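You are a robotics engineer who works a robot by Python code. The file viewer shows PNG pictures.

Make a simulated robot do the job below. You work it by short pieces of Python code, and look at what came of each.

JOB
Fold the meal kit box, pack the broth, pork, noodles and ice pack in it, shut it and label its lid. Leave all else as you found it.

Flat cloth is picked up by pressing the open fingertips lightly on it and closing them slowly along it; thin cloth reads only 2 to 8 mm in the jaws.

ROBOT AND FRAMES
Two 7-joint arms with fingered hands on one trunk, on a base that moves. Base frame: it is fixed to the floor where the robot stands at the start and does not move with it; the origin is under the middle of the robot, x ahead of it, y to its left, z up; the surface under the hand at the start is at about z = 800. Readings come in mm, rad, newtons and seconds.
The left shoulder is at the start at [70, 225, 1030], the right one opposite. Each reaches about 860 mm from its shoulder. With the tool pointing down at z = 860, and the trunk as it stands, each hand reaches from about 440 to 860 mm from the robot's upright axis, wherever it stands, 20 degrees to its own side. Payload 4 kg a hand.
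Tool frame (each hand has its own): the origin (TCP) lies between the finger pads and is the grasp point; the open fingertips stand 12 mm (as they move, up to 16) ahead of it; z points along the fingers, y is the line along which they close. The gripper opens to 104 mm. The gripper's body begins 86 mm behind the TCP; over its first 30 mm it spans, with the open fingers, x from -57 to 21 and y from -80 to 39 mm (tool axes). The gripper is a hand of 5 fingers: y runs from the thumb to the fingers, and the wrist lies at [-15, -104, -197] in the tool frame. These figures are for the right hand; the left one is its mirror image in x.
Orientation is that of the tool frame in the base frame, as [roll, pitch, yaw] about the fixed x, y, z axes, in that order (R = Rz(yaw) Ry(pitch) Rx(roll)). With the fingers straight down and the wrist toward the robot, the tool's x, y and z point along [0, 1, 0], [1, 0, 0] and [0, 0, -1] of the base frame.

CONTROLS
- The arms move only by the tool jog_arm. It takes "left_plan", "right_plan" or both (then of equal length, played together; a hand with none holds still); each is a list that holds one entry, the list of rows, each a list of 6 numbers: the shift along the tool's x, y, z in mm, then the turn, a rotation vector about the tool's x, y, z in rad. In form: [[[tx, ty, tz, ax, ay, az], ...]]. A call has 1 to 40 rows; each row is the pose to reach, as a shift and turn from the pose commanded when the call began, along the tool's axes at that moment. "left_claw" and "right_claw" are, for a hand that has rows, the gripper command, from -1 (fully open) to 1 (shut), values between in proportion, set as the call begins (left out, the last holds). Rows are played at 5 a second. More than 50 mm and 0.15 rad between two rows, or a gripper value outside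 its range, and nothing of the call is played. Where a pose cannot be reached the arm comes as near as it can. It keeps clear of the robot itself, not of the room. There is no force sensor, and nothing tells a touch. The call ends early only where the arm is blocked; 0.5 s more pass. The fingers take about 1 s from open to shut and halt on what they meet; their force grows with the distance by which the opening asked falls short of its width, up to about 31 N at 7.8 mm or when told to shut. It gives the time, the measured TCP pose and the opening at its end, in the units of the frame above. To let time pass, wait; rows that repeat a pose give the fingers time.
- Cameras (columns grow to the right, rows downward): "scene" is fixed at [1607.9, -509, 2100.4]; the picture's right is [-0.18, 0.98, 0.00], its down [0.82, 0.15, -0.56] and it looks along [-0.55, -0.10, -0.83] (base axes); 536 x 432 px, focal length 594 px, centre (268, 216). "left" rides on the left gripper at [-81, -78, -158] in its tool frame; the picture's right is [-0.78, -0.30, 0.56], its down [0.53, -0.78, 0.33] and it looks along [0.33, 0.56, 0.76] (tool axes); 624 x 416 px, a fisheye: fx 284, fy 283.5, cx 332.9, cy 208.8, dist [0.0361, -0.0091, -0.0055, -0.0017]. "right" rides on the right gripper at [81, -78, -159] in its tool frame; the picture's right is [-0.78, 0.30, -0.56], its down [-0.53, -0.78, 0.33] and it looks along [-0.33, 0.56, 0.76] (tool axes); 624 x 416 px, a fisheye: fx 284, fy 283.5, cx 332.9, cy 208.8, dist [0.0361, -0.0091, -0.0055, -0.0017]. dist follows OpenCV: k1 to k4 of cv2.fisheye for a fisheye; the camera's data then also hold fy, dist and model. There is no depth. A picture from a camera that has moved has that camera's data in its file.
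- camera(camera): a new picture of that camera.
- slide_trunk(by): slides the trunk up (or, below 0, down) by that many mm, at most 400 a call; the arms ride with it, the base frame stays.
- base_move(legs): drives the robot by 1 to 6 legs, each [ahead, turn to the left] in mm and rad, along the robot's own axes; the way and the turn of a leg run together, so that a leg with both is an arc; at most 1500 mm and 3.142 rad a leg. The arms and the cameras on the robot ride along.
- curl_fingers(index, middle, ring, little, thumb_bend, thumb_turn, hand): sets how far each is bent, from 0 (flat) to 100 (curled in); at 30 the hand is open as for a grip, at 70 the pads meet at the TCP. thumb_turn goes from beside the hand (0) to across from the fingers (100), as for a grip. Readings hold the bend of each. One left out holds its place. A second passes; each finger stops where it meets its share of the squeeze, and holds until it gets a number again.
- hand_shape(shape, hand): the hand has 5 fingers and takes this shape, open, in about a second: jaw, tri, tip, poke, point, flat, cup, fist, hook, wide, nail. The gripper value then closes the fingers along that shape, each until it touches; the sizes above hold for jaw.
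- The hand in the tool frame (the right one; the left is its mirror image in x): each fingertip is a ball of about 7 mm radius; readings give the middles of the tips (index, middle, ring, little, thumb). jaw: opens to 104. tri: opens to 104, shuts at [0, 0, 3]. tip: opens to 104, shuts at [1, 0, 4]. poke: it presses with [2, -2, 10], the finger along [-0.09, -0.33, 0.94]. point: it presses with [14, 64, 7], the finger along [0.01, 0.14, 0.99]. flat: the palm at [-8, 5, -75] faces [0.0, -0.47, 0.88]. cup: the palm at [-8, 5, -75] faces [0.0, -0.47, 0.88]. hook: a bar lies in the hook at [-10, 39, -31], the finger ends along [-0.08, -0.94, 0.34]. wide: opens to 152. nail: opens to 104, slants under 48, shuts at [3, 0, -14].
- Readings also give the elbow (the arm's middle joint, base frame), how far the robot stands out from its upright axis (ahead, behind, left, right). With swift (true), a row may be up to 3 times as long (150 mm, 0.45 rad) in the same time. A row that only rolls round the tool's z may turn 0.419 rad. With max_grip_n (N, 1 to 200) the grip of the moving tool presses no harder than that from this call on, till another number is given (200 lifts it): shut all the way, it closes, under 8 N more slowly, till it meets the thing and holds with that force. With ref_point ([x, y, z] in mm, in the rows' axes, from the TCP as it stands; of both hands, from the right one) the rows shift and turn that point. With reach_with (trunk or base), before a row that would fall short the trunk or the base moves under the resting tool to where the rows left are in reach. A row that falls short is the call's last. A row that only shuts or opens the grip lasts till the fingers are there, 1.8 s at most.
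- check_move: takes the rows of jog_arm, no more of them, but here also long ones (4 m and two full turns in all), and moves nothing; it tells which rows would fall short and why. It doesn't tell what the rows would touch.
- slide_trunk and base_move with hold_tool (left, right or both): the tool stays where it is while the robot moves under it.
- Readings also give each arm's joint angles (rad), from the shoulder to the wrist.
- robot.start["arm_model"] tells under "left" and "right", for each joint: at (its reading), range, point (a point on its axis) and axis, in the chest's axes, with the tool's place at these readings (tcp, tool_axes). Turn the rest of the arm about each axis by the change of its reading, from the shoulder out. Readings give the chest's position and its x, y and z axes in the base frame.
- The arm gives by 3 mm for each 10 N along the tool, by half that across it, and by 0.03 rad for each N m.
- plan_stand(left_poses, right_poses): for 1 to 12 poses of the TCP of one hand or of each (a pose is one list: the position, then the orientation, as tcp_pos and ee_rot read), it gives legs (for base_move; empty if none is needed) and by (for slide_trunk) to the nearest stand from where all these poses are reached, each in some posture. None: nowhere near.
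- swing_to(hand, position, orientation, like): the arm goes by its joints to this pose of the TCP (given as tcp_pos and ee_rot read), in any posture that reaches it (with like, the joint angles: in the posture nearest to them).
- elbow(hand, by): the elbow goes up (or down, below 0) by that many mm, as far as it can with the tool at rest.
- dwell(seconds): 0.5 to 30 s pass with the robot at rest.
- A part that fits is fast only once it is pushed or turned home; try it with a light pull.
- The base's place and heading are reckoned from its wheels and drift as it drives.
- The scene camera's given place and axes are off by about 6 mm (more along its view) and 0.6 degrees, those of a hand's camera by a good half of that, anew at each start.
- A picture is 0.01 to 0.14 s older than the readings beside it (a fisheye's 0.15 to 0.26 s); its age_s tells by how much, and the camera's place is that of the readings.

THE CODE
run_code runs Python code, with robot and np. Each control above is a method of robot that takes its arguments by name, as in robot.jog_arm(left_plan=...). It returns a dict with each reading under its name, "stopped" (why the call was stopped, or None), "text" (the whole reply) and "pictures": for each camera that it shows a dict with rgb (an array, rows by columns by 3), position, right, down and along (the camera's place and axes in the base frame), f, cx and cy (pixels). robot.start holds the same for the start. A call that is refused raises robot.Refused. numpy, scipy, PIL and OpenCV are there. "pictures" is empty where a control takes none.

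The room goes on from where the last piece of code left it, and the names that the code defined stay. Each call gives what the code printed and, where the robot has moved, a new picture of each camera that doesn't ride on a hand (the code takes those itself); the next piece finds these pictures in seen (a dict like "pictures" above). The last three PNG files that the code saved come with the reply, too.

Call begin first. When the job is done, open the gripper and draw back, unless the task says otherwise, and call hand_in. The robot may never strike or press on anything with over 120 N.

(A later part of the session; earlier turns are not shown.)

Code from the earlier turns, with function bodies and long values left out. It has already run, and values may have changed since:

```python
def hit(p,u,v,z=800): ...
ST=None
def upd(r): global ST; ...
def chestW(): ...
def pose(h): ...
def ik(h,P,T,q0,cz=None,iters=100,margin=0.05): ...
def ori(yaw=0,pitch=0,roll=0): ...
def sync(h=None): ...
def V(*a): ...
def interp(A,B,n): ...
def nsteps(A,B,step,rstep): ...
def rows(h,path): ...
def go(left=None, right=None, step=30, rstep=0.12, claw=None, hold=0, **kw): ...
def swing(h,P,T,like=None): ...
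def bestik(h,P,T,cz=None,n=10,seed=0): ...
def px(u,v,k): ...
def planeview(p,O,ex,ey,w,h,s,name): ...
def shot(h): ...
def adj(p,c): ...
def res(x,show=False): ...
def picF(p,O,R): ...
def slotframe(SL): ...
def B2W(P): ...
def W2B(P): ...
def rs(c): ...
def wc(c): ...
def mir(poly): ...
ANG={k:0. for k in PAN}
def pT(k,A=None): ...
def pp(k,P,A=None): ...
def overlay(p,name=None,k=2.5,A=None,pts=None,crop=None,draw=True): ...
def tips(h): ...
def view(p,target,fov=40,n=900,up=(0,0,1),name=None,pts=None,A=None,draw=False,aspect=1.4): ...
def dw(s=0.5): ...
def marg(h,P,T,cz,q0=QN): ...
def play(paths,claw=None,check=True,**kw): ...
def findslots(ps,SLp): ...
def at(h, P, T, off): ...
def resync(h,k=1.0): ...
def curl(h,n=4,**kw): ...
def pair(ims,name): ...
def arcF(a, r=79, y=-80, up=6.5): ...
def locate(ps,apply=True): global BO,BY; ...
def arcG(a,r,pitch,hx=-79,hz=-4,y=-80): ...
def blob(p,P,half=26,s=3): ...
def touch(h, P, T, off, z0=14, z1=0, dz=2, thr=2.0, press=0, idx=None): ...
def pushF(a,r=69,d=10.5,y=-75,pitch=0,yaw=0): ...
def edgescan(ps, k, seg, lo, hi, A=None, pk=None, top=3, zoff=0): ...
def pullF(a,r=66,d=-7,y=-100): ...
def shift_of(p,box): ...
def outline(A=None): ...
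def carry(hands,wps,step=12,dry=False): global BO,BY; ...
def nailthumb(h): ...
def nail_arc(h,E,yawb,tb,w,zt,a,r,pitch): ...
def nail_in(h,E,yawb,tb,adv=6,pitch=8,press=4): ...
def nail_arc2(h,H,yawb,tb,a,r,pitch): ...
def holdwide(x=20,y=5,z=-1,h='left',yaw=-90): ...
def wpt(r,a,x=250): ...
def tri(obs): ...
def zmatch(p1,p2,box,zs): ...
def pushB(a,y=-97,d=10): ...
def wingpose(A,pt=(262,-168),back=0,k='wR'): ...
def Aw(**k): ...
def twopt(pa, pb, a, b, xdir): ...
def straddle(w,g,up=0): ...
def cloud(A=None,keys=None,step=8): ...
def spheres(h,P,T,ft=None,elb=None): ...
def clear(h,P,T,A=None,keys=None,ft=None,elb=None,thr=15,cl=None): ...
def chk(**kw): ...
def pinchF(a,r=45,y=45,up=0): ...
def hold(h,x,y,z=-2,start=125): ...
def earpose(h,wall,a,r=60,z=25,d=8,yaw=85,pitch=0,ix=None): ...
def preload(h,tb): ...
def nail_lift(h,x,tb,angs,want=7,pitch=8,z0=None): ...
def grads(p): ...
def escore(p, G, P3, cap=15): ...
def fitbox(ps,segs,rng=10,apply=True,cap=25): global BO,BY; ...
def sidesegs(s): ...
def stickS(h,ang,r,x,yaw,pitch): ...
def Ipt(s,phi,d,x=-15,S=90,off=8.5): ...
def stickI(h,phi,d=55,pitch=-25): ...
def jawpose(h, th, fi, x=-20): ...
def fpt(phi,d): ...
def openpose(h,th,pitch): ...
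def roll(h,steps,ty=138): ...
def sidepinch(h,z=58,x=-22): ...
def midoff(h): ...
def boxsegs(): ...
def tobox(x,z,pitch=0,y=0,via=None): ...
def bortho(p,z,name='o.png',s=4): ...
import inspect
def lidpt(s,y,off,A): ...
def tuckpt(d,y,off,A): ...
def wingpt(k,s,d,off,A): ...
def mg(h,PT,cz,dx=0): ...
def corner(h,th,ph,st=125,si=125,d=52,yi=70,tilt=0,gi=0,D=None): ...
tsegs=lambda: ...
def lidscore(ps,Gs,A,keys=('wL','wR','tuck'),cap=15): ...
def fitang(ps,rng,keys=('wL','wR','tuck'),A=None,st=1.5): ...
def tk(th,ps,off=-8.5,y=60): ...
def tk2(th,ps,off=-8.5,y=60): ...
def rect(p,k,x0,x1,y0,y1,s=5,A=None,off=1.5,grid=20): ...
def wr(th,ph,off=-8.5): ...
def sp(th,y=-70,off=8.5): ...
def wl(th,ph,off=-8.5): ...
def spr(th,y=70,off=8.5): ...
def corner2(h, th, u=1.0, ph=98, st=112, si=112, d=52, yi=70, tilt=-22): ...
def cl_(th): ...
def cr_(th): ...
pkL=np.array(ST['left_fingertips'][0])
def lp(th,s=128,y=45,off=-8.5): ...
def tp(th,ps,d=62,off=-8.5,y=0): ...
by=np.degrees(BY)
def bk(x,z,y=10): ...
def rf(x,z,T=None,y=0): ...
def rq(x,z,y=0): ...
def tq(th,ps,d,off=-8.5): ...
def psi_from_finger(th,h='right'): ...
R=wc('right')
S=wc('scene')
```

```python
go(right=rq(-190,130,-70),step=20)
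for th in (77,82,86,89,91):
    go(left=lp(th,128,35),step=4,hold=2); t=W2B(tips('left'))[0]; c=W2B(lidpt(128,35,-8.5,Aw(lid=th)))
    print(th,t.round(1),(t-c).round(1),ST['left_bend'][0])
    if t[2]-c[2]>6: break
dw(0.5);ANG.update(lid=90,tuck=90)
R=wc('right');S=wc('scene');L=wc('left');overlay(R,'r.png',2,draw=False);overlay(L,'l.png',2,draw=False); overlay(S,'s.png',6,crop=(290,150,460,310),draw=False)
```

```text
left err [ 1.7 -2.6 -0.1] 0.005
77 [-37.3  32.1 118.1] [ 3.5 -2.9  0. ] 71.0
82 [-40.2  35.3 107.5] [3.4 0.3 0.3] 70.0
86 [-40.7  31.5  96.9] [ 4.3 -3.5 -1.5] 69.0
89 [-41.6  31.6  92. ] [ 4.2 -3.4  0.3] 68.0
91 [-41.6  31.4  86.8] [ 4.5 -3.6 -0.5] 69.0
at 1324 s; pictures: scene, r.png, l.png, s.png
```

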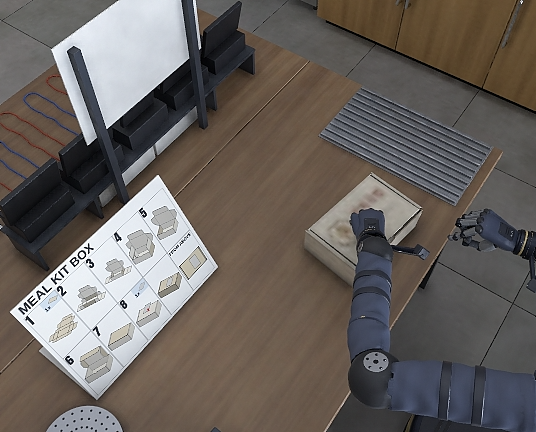

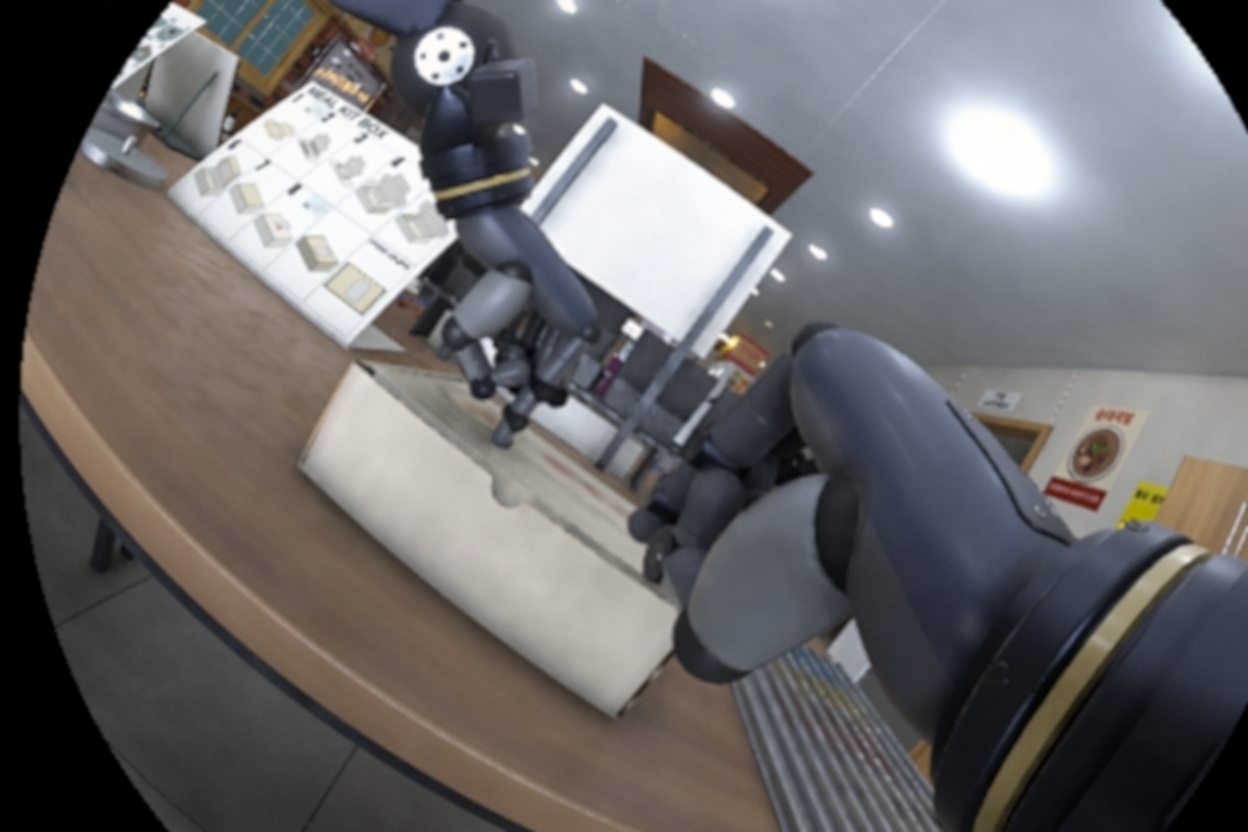

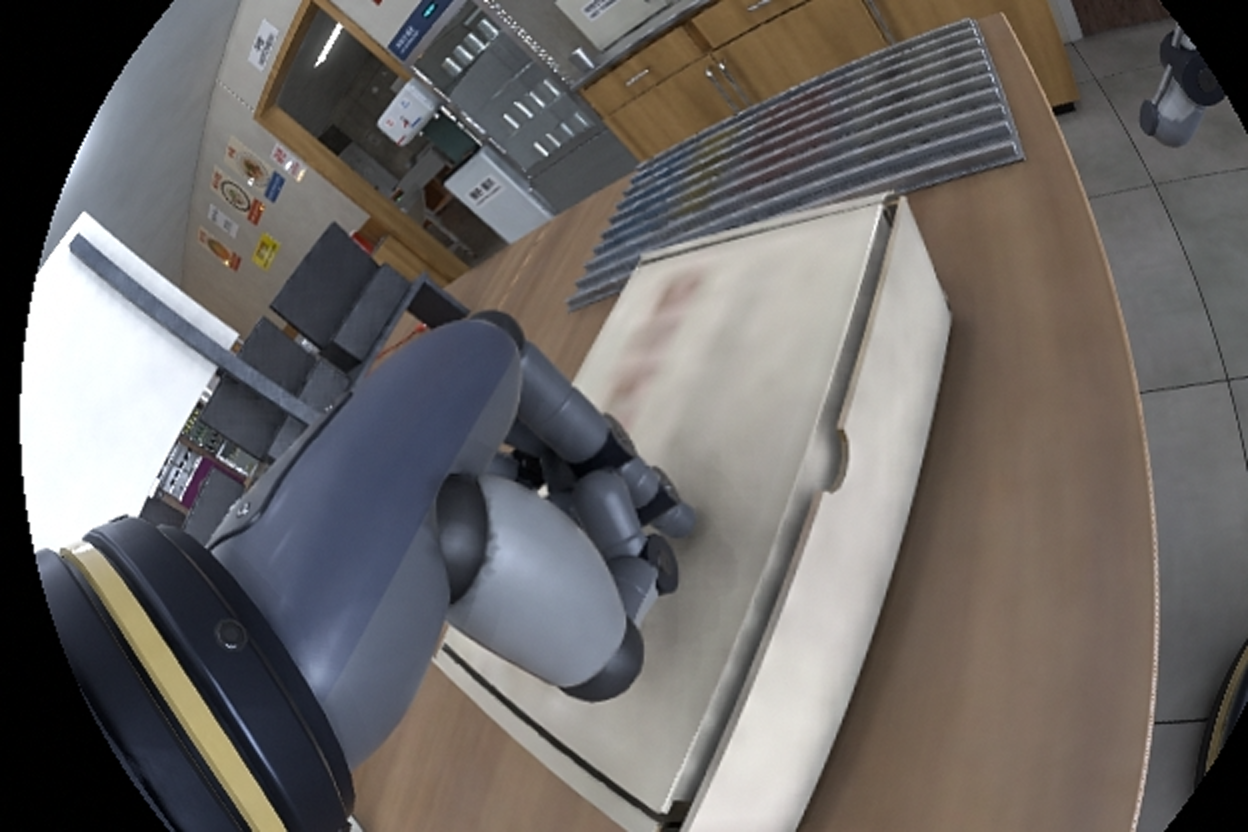

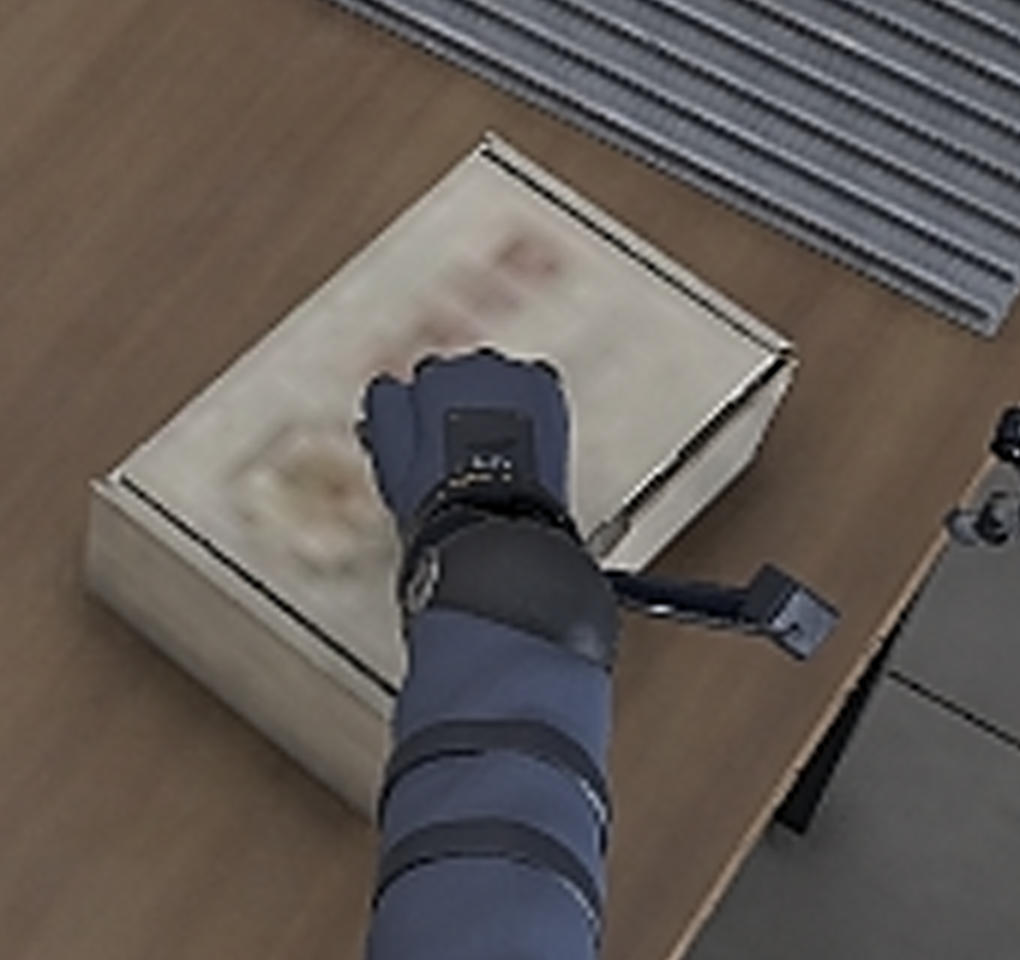

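```python
for th in (92,93):
    go(left=lp(th,128,35),step=4,hold=2); t=W2B(tips('left'))[0]; c=W2B(lidpt(128,35,-8.5,Aw(lid=th)))
    print(th,t.round(1),(t-c).round(1),ST['left_bend'][0])
    if t[2]-c[2]>1.5: break
dw(1.0)
go(left=[lp(90,128,35,-12),lp(90,128,35,-40)],step=5)
go(left=at('left',B2W([-10,210,150]),ori(-55+by,19),pkL),step=25,hold=1); dw(3)
R=wc('right');S=wc('scene');L=wc('left');overlay(R,'r.png',2,draw=False);overlay(L,'l.png',2,draw=False); overlay(S,'s.png',6,crop=(290,150,460,310),draw=False)
```

```text
92 [-41.6  30.1  84.7] [ 4.7 -4.9 -0.3] 69.0
93 [-41.8  31.2  82.2] [ 4.4 -3.8 -0.6] 68.0
left err [-1.  -2.6 -1.2] 0.005
at 1333 s; pictures: scene, r.png, l.png, s.png
```

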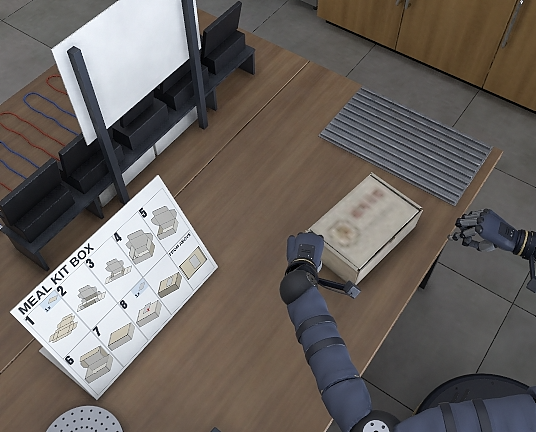

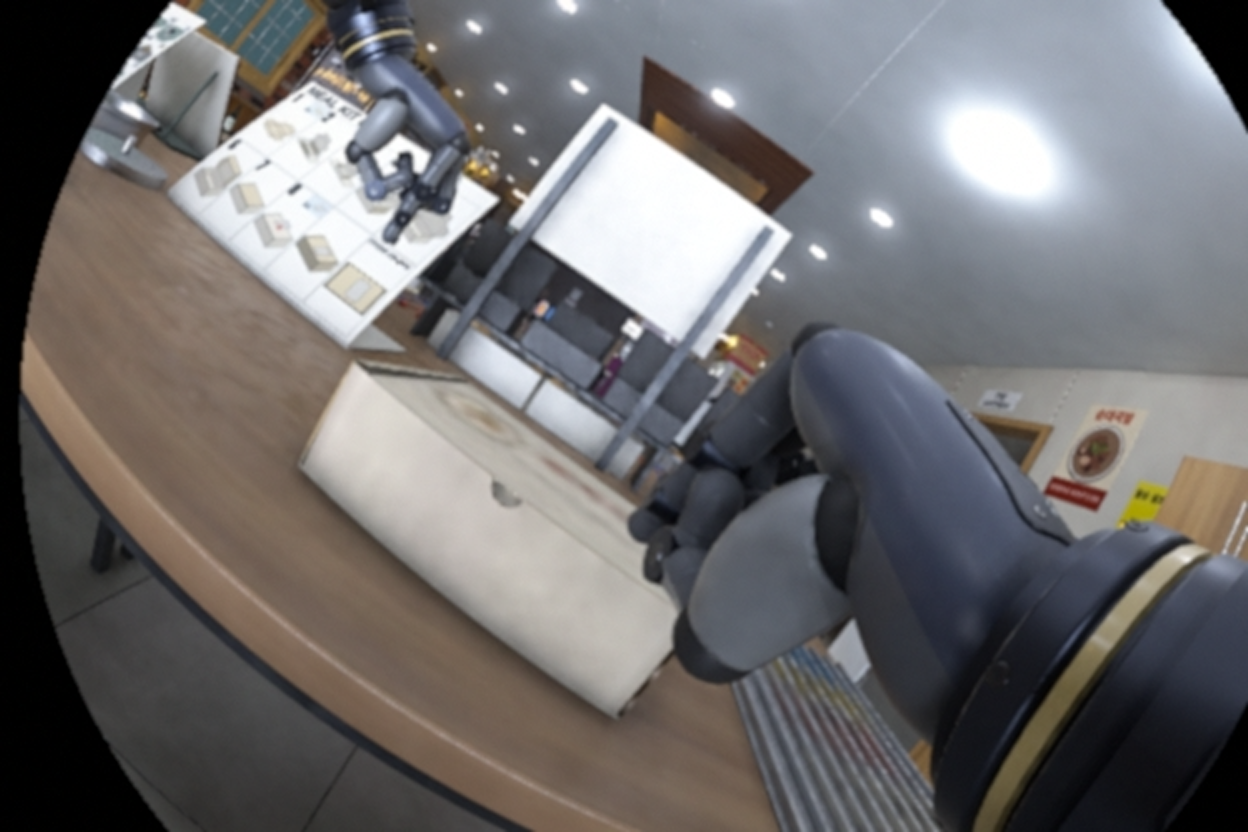

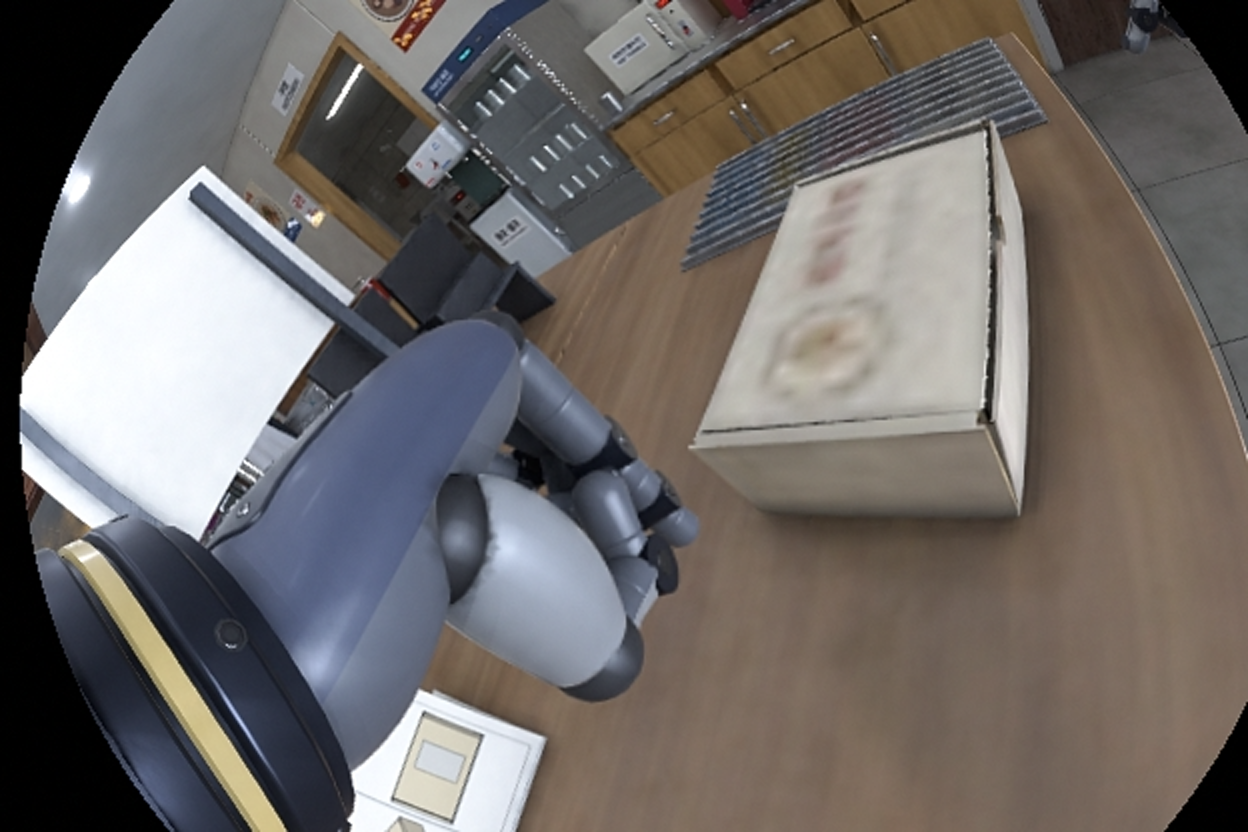

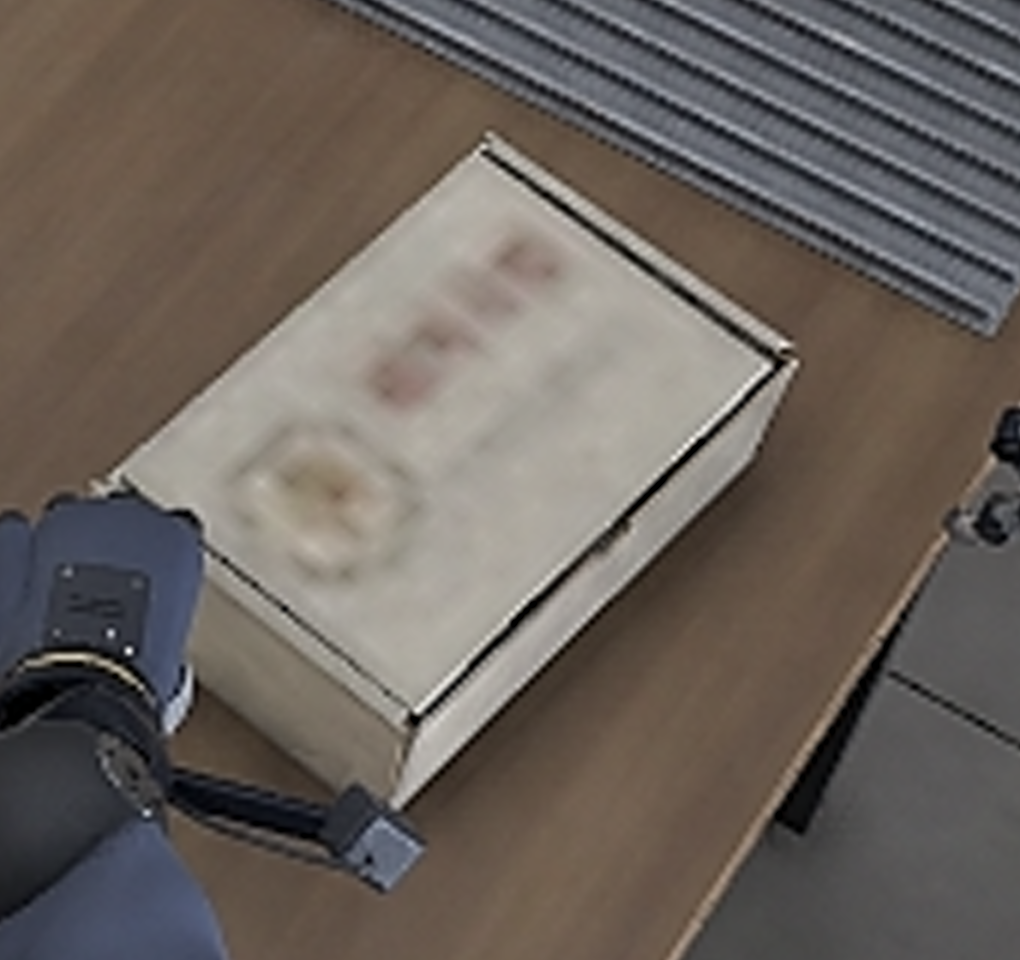

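```python
ANG.update(lid=91.5,tuck=88,wL=90,wR=90)
go(left=[bk(60,135,60),bk(106,125,15),bk(104,62,0)],right=[rq(-160,100,-50),rq(-125,70,-24),rq(-110,66,-24)],step=18,hold=1); resync('left',0.8); resync('right',0.8)
go(left=bk(90,62,-10),step=4,hold=1)
for x in (-97,-93,-90,-87,-84):
    go(right=rq(x,66,-24),step=3,hold=2); t=W2B(tips('right'))[0]; print(x,t.round(1),ST['right_bend'][0],W2B(tips('left'))[0].round(1))
    if x-t[0]>3: break
L=wc('left');S=wc('scene'); overlay(S,'s0.png',6,crop=(290,150,460,310),draw=False)
go(right=[rq(-110,68,-24),rq(-170,110,-60)],step=10)
go(left=[bk(104,64,-10),bk(104,130,0),at('left',B2W([30,120,170]),ori(-55+by,19),pkL),at('left',B2W([-10,210,150]),ori(-55+by,19),pkL)],step=20,hold=1); dw(1)
S=wc('scene');L=wc('left');overlay(L,'l.png',4,crop=(320,30,560,280),draw=False); overlay(S,'s.png',6,crop=(290,150,460,310),draw=False)
```

```text
-97 [-99.  -24.6  63.3] 71.0 [ 90.3 -10.9  62.1]
-93 [-95.8 -22.6  63.5] 71.0 [ 90.4 -10.9  62.1]
-90 [-93.7 -24.   65.1] 71.0 [ 90.2 -10.8  62.2]
at 1351 s; pictures: scene, s0.png, l.png, s.png
```

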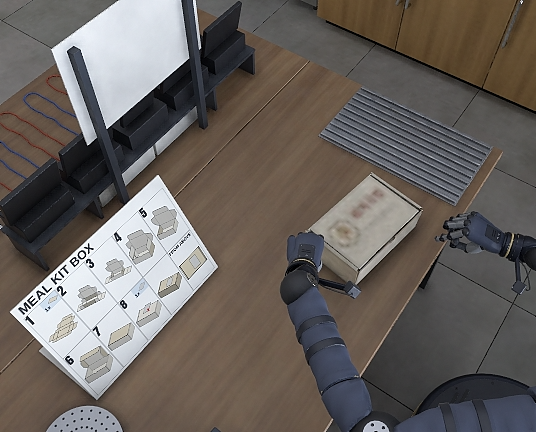

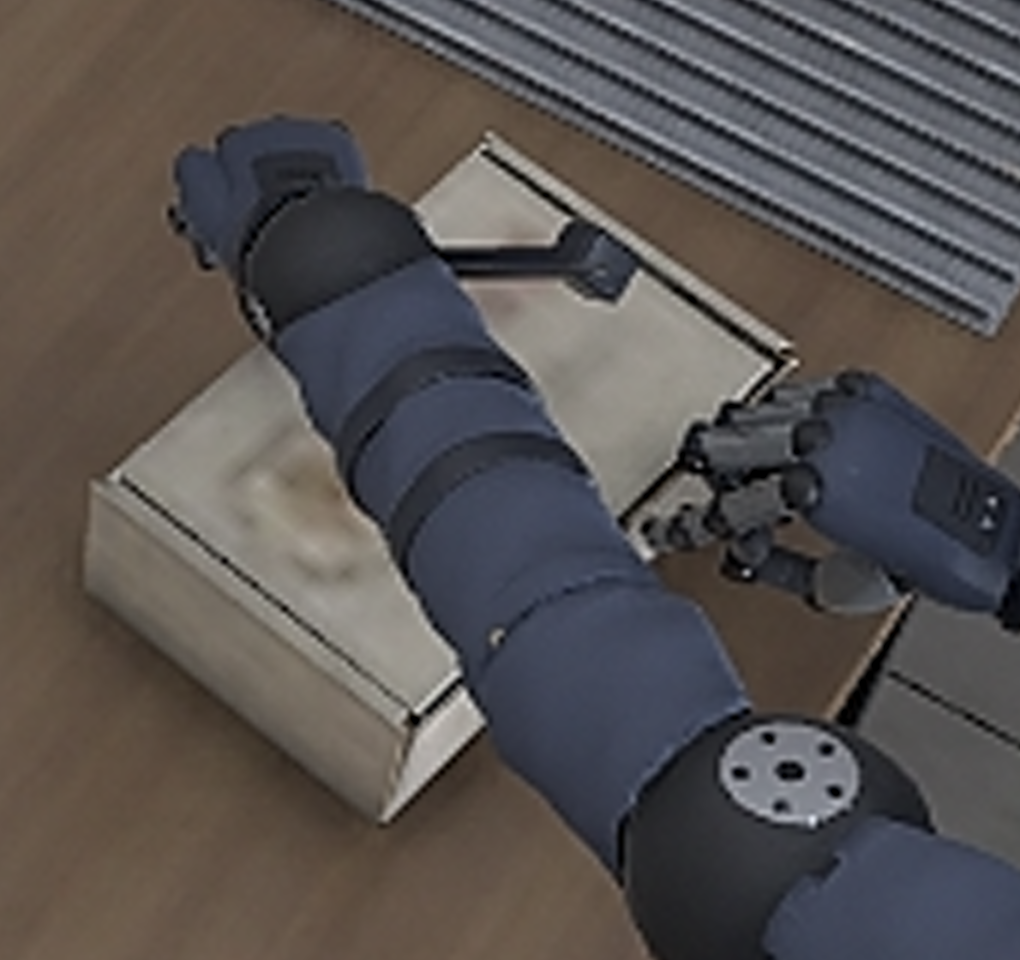

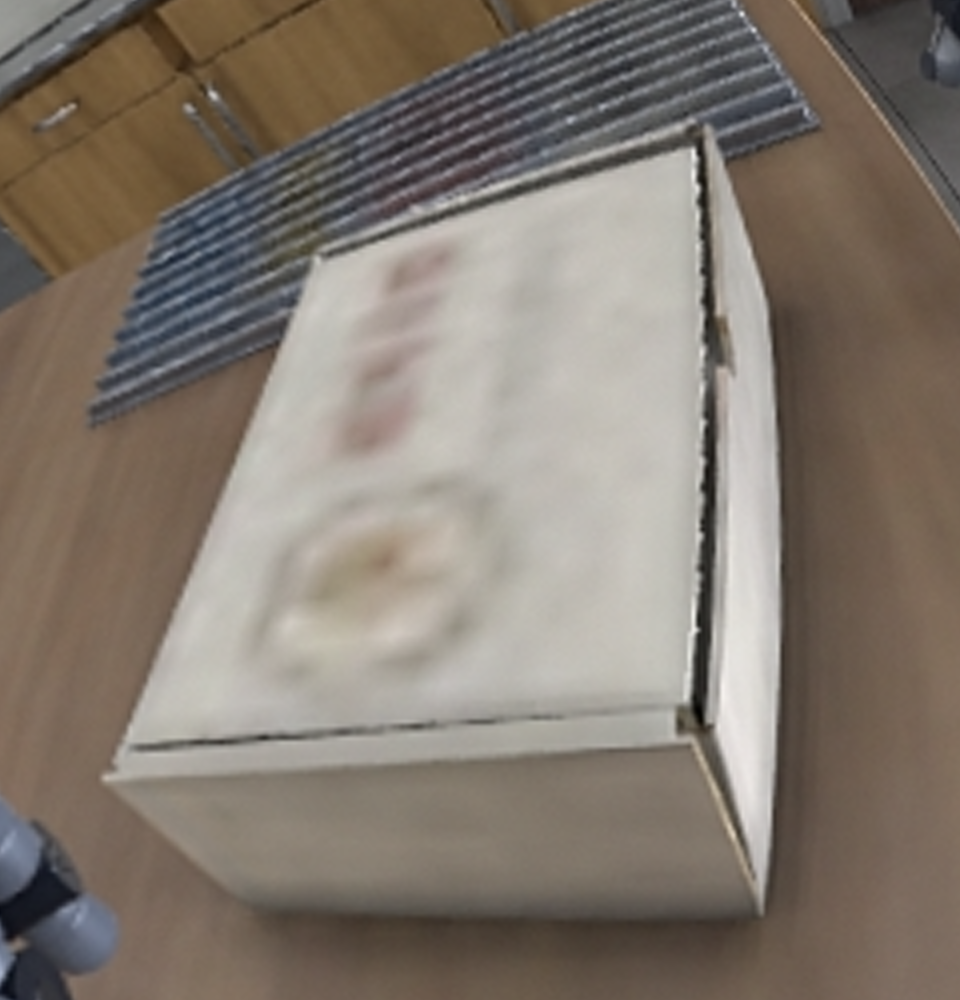

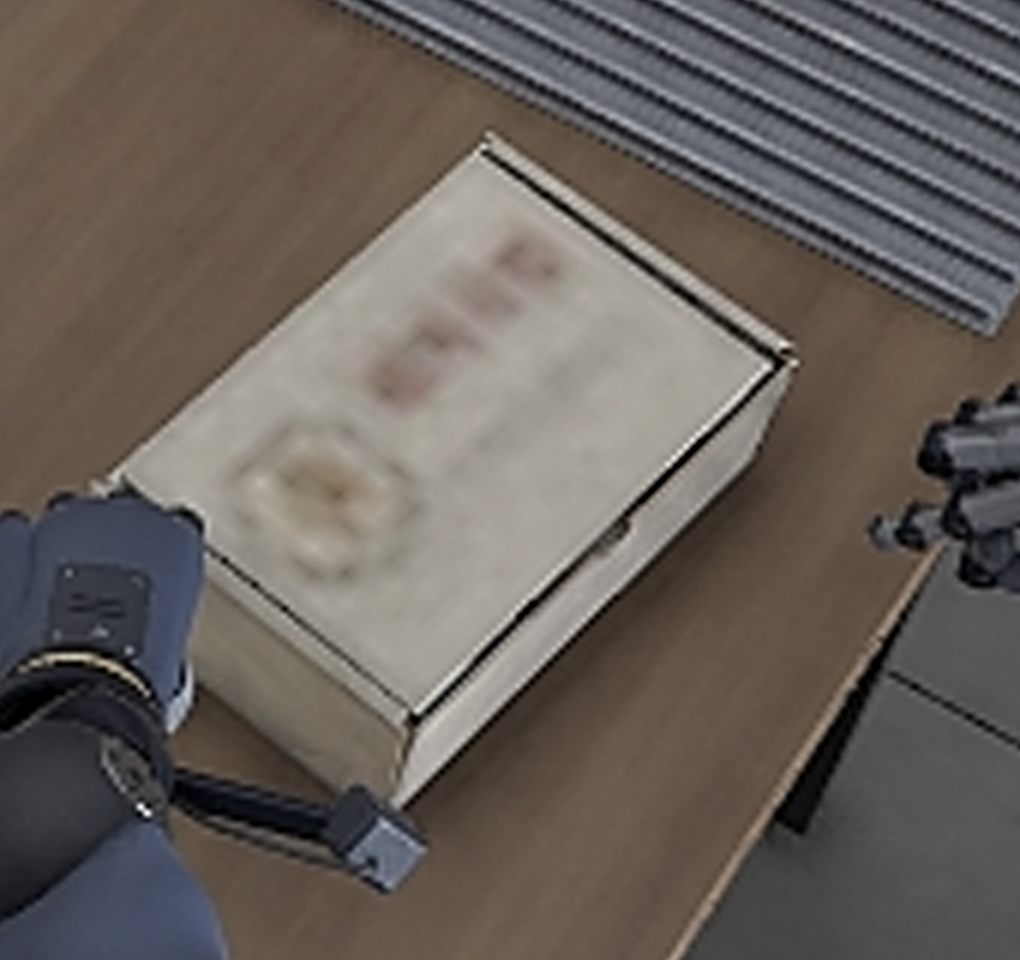

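```python
go(left=[bk(60,135,60),bk(106,125,15),bk(104,62,0)],right=[rq(-160,100,-50),rq(-125,70,-24),rq(-110,68,-24)],step=18,hold=1); resync('left',0.8); resync('right',0.8)
go(left=bk(90,62,-10),step=4,hold=1)
for x in (-95,-90,-87,-84,-81):
    go(right=rq(x,68,-24),step=3,hold=2); t=W2B(tips('right'))[0]; tl=W2B(tips('left'))[0]; print(x,t.round(1),ST['right_bend'][0],tl.round(1),ST['left_bend'][0],round(tl[0]-t[0],1))
    if tl[0]-t[0]<179.5 or ST['right_bend'][0]>73: break
L=wc('left');S=wc('scene'); overlay(S,'s0.png',6,crop=(290,150,460,310),draw=False)
go(right=[rq(-110,70,-24),rq(-170,110,-60)],step=10)
go(left=[bk(104,64,-10),bk(104,130,0),at('left',B2W([30,120,170]),ori(-55+by,19),pkL),at('left',B2W([-10,210,150]),ori(-55+by,19),pkL)],step=20,hold=1); dw(1)
S=wc('scene');L=wc('left');overlay(L,'l.png',4,crop=(320,30,560,280),draw=False); overlay(S,'s.png',6,crop=(290,150,460,310),draw=False)
```

```text
-95 [-95.3 -21.5  68.5] 71.0 [88.8 -9.4 61.4] 71.0 184.1
-90 [-92.2 -23.4  67.6] 72.0 [88.7 -9.4 61.5] 71.0 180.9
-87 [-91.1 -24.2  67.8] 71.0 [88.5 -9.4 61.7] 71.0 179.6
right err [-1.8  2.3  1.5] 0.002
-84 [-88.7 -22.8  67.1] 72.0 [ 90.  -10.8  61.9] 71.0 178.7
at 1370 s; pictures: scene, s0.png, l.png, s.png
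```

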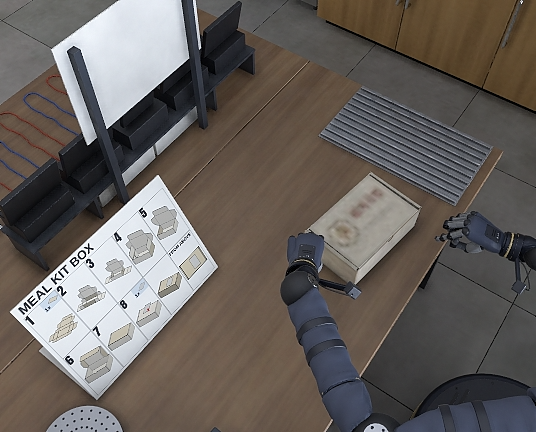

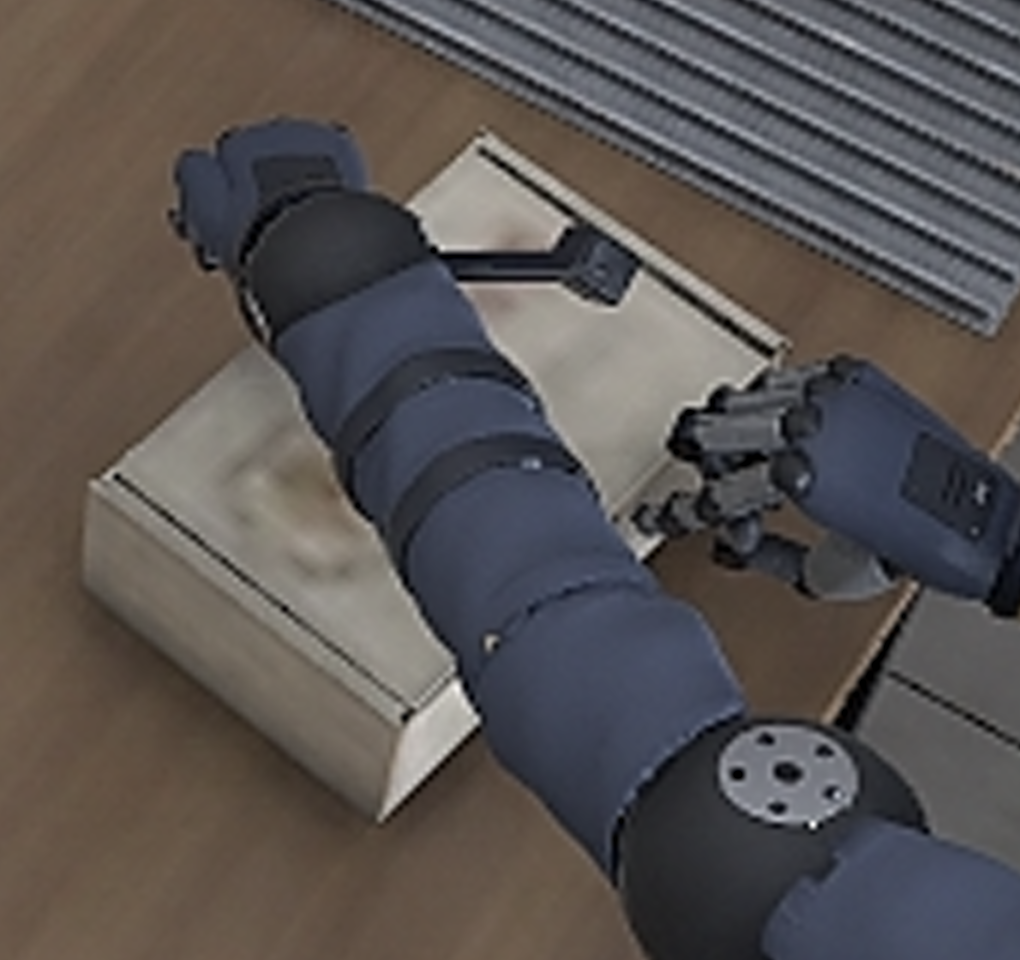

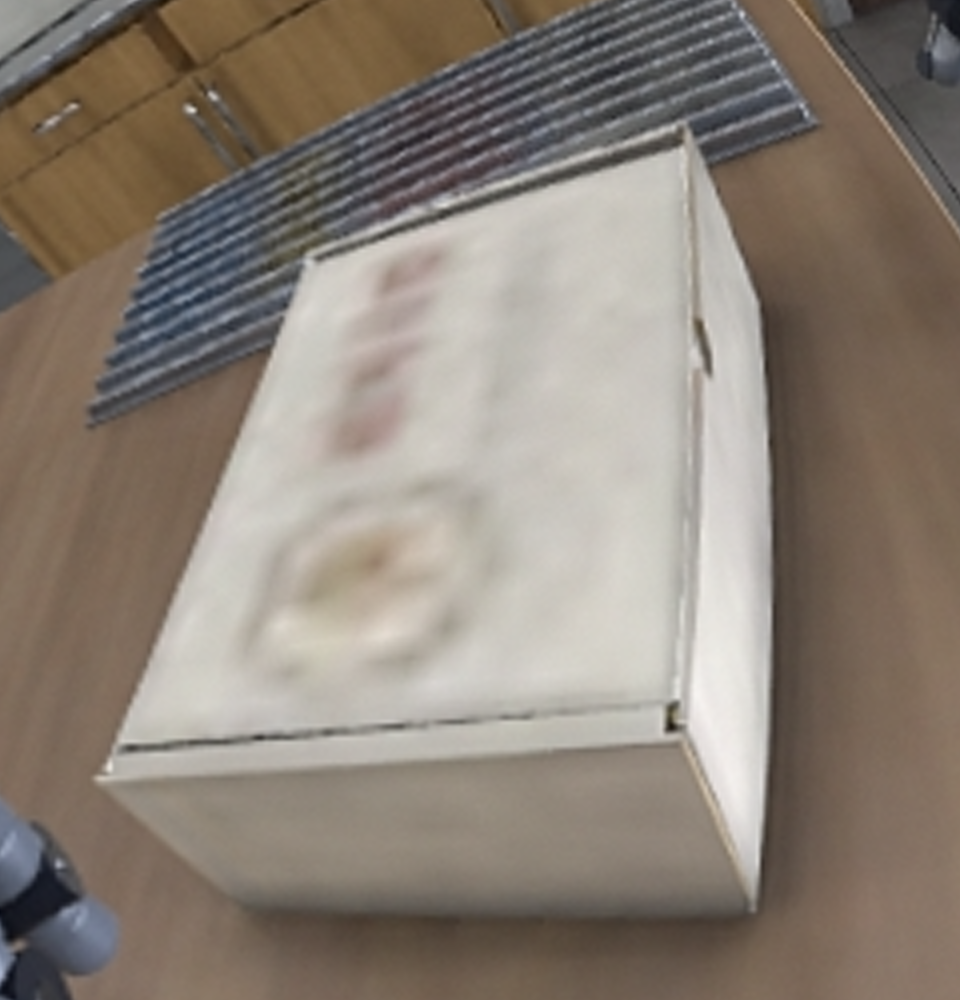

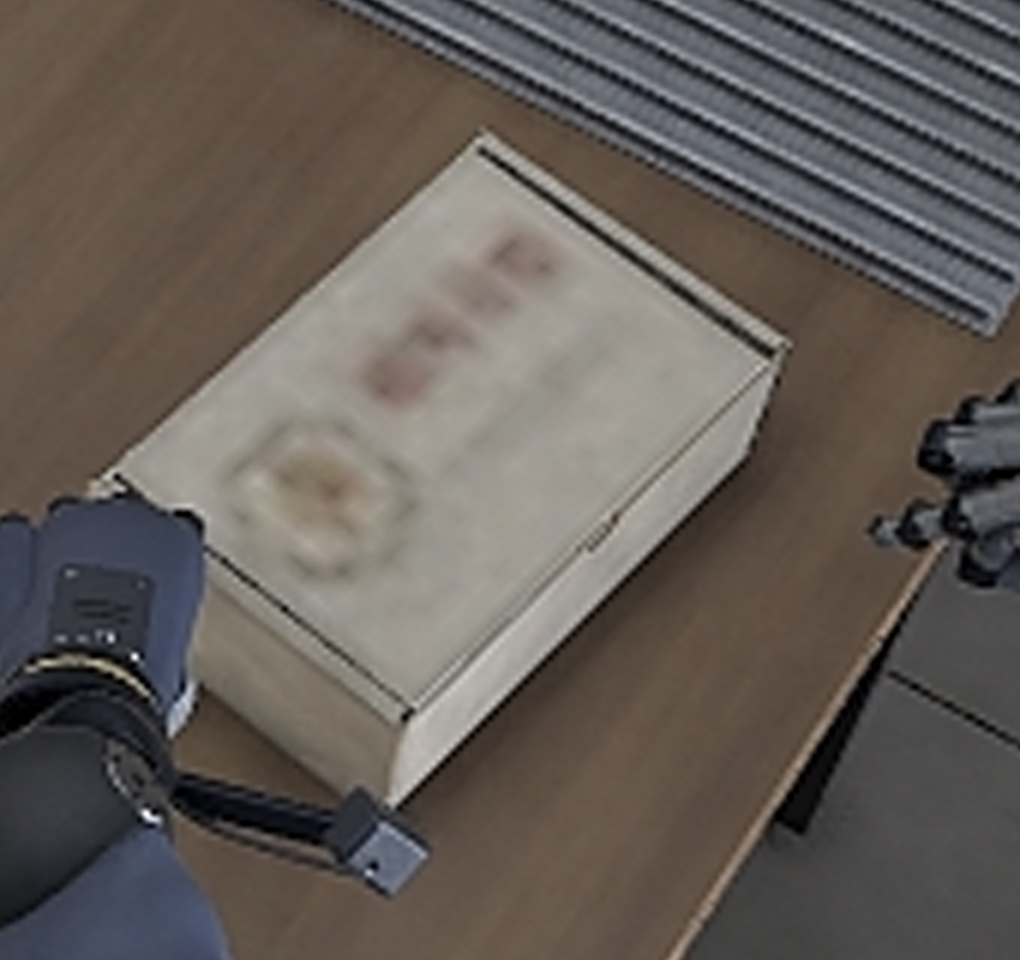

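```python
ANG['F']=90
go(left=(V(560,250,1000),ori(-10,10)),right=(V(430,-300,1000),ori(15,19)),step=30,hold=1); dw(0.5)
L1=wc('left')
view(L1,V(850,260,880),fov=50,name='v1.png')
go(left=(V(430,440,1010),ori(10,5)),step=30,hold=1); dw(0.5)
L2=wc('left'); overlay(L2,'l.png',2,draw=False)
view(L2,V(470,590,880),fov=45,name='v2.png')
```

```text
at 1375 s; pictures: scene, v1.png, l.png, v2.png
```

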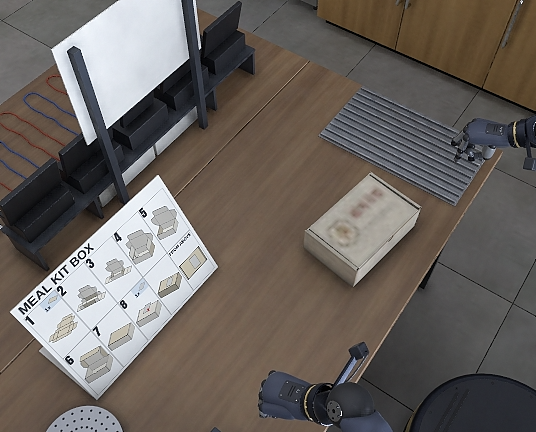

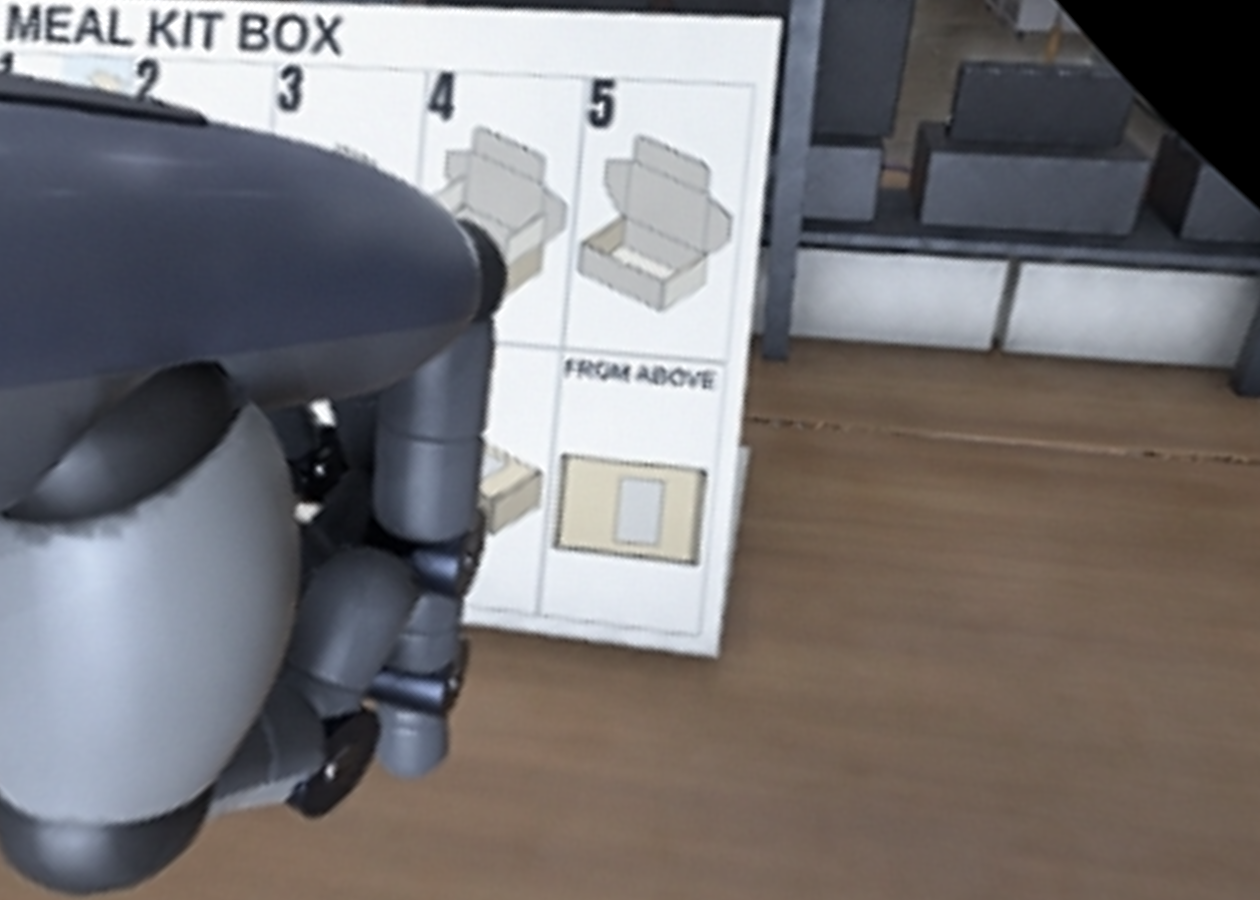

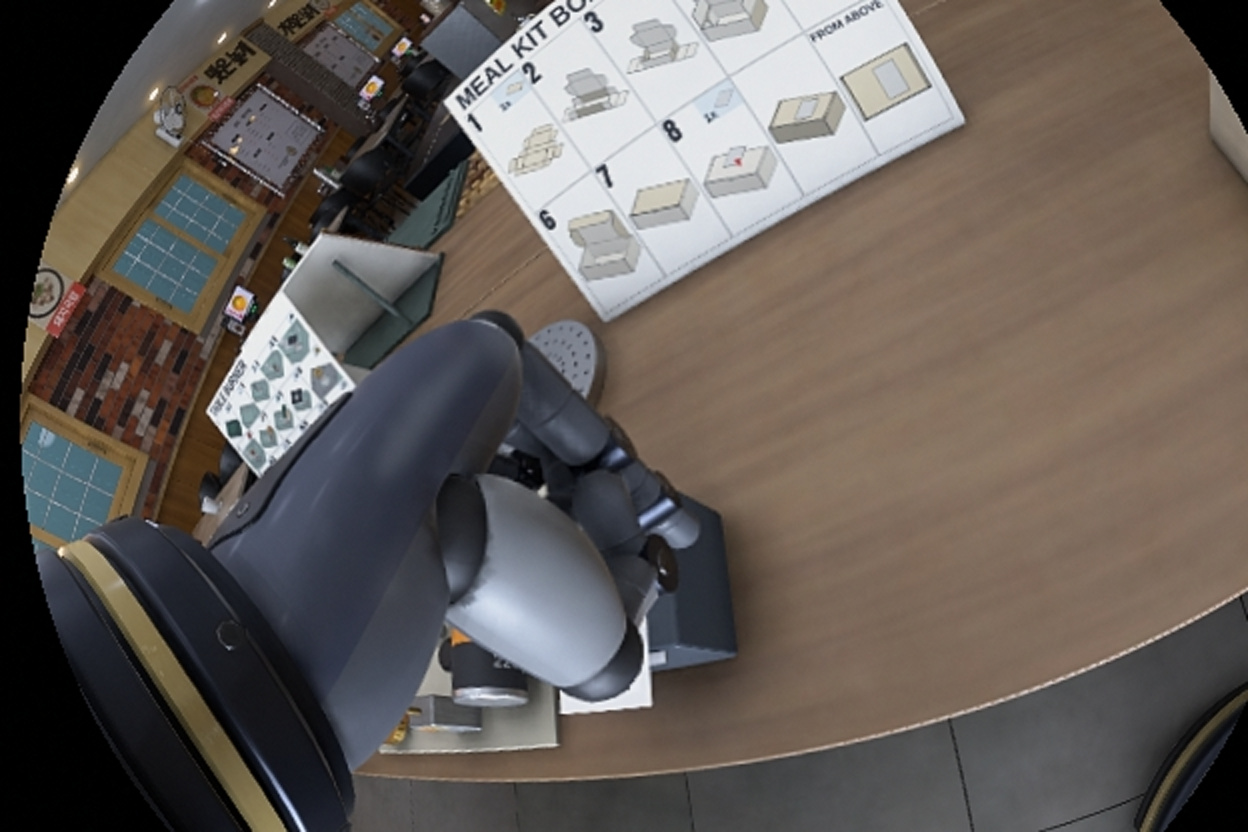

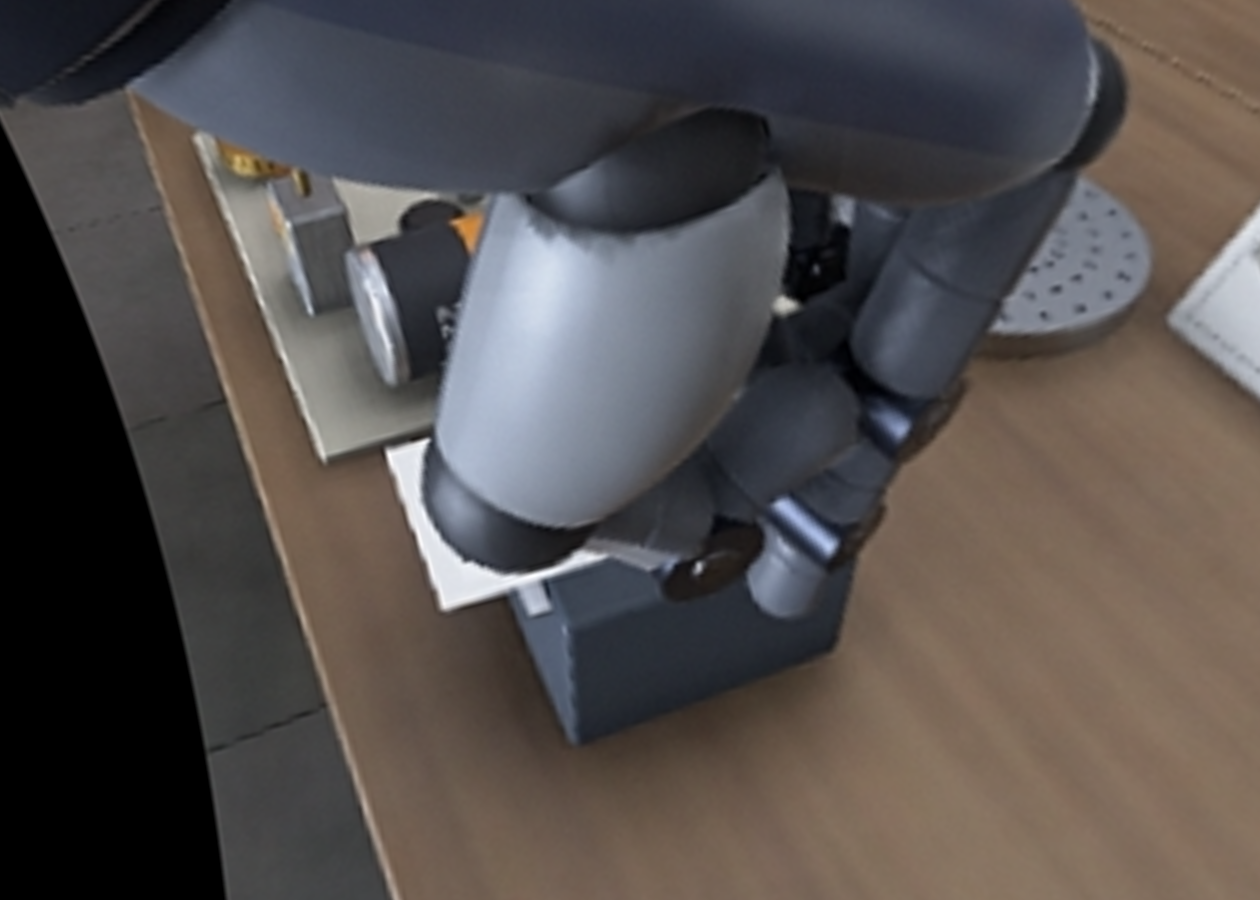

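```python
upd(robot.hand_shape(shape='jaw',hand='left'))
go(left=(V(480,670,1030),ori(5,0)),claw={'left':-1},step=30,hold=2); dw(0.5)
L3=wc('left'); overlay(L3,'l3.png',2,draw=False)
go(left=(V(400,650,1000),ori(25,30)),step=30,hold=2); dw(0.5)
L4=wc('left'); overlay(L4,'l4.png',2,draw=False)
print(L3['position'],L4['position'])
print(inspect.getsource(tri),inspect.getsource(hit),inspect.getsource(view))
```

```text
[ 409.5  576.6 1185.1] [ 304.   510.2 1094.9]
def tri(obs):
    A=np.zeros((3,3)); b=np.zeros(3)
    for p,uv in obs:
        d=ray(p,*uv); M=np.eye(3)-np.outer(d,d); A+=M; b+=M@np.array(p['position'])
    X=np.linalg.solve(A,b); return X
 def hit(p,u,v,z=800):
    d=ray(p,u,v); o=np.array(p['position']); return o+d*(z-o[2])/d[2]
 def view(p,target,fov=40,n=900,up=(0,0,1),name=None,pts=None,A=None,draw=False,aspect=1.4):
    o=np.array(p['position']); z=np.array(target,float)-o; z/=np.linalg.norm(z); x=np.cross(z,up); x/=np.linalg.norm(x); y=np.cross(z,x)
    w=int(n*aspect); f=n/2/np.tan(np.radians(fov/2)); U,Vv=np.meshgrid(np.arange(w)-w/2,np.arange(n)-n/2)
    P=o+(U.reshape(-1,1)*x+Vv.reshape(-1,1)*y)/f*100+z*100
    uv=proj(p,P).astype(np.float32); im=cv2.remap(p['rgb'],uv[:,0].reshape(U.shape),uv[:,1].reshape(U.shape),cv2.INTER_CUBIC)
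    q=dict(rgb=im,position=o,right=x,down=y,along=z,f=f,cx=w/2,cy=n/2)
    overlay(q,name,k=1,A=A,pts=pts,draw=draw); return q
at 1382 s; pictures: scene, l3.png, l4.png
```

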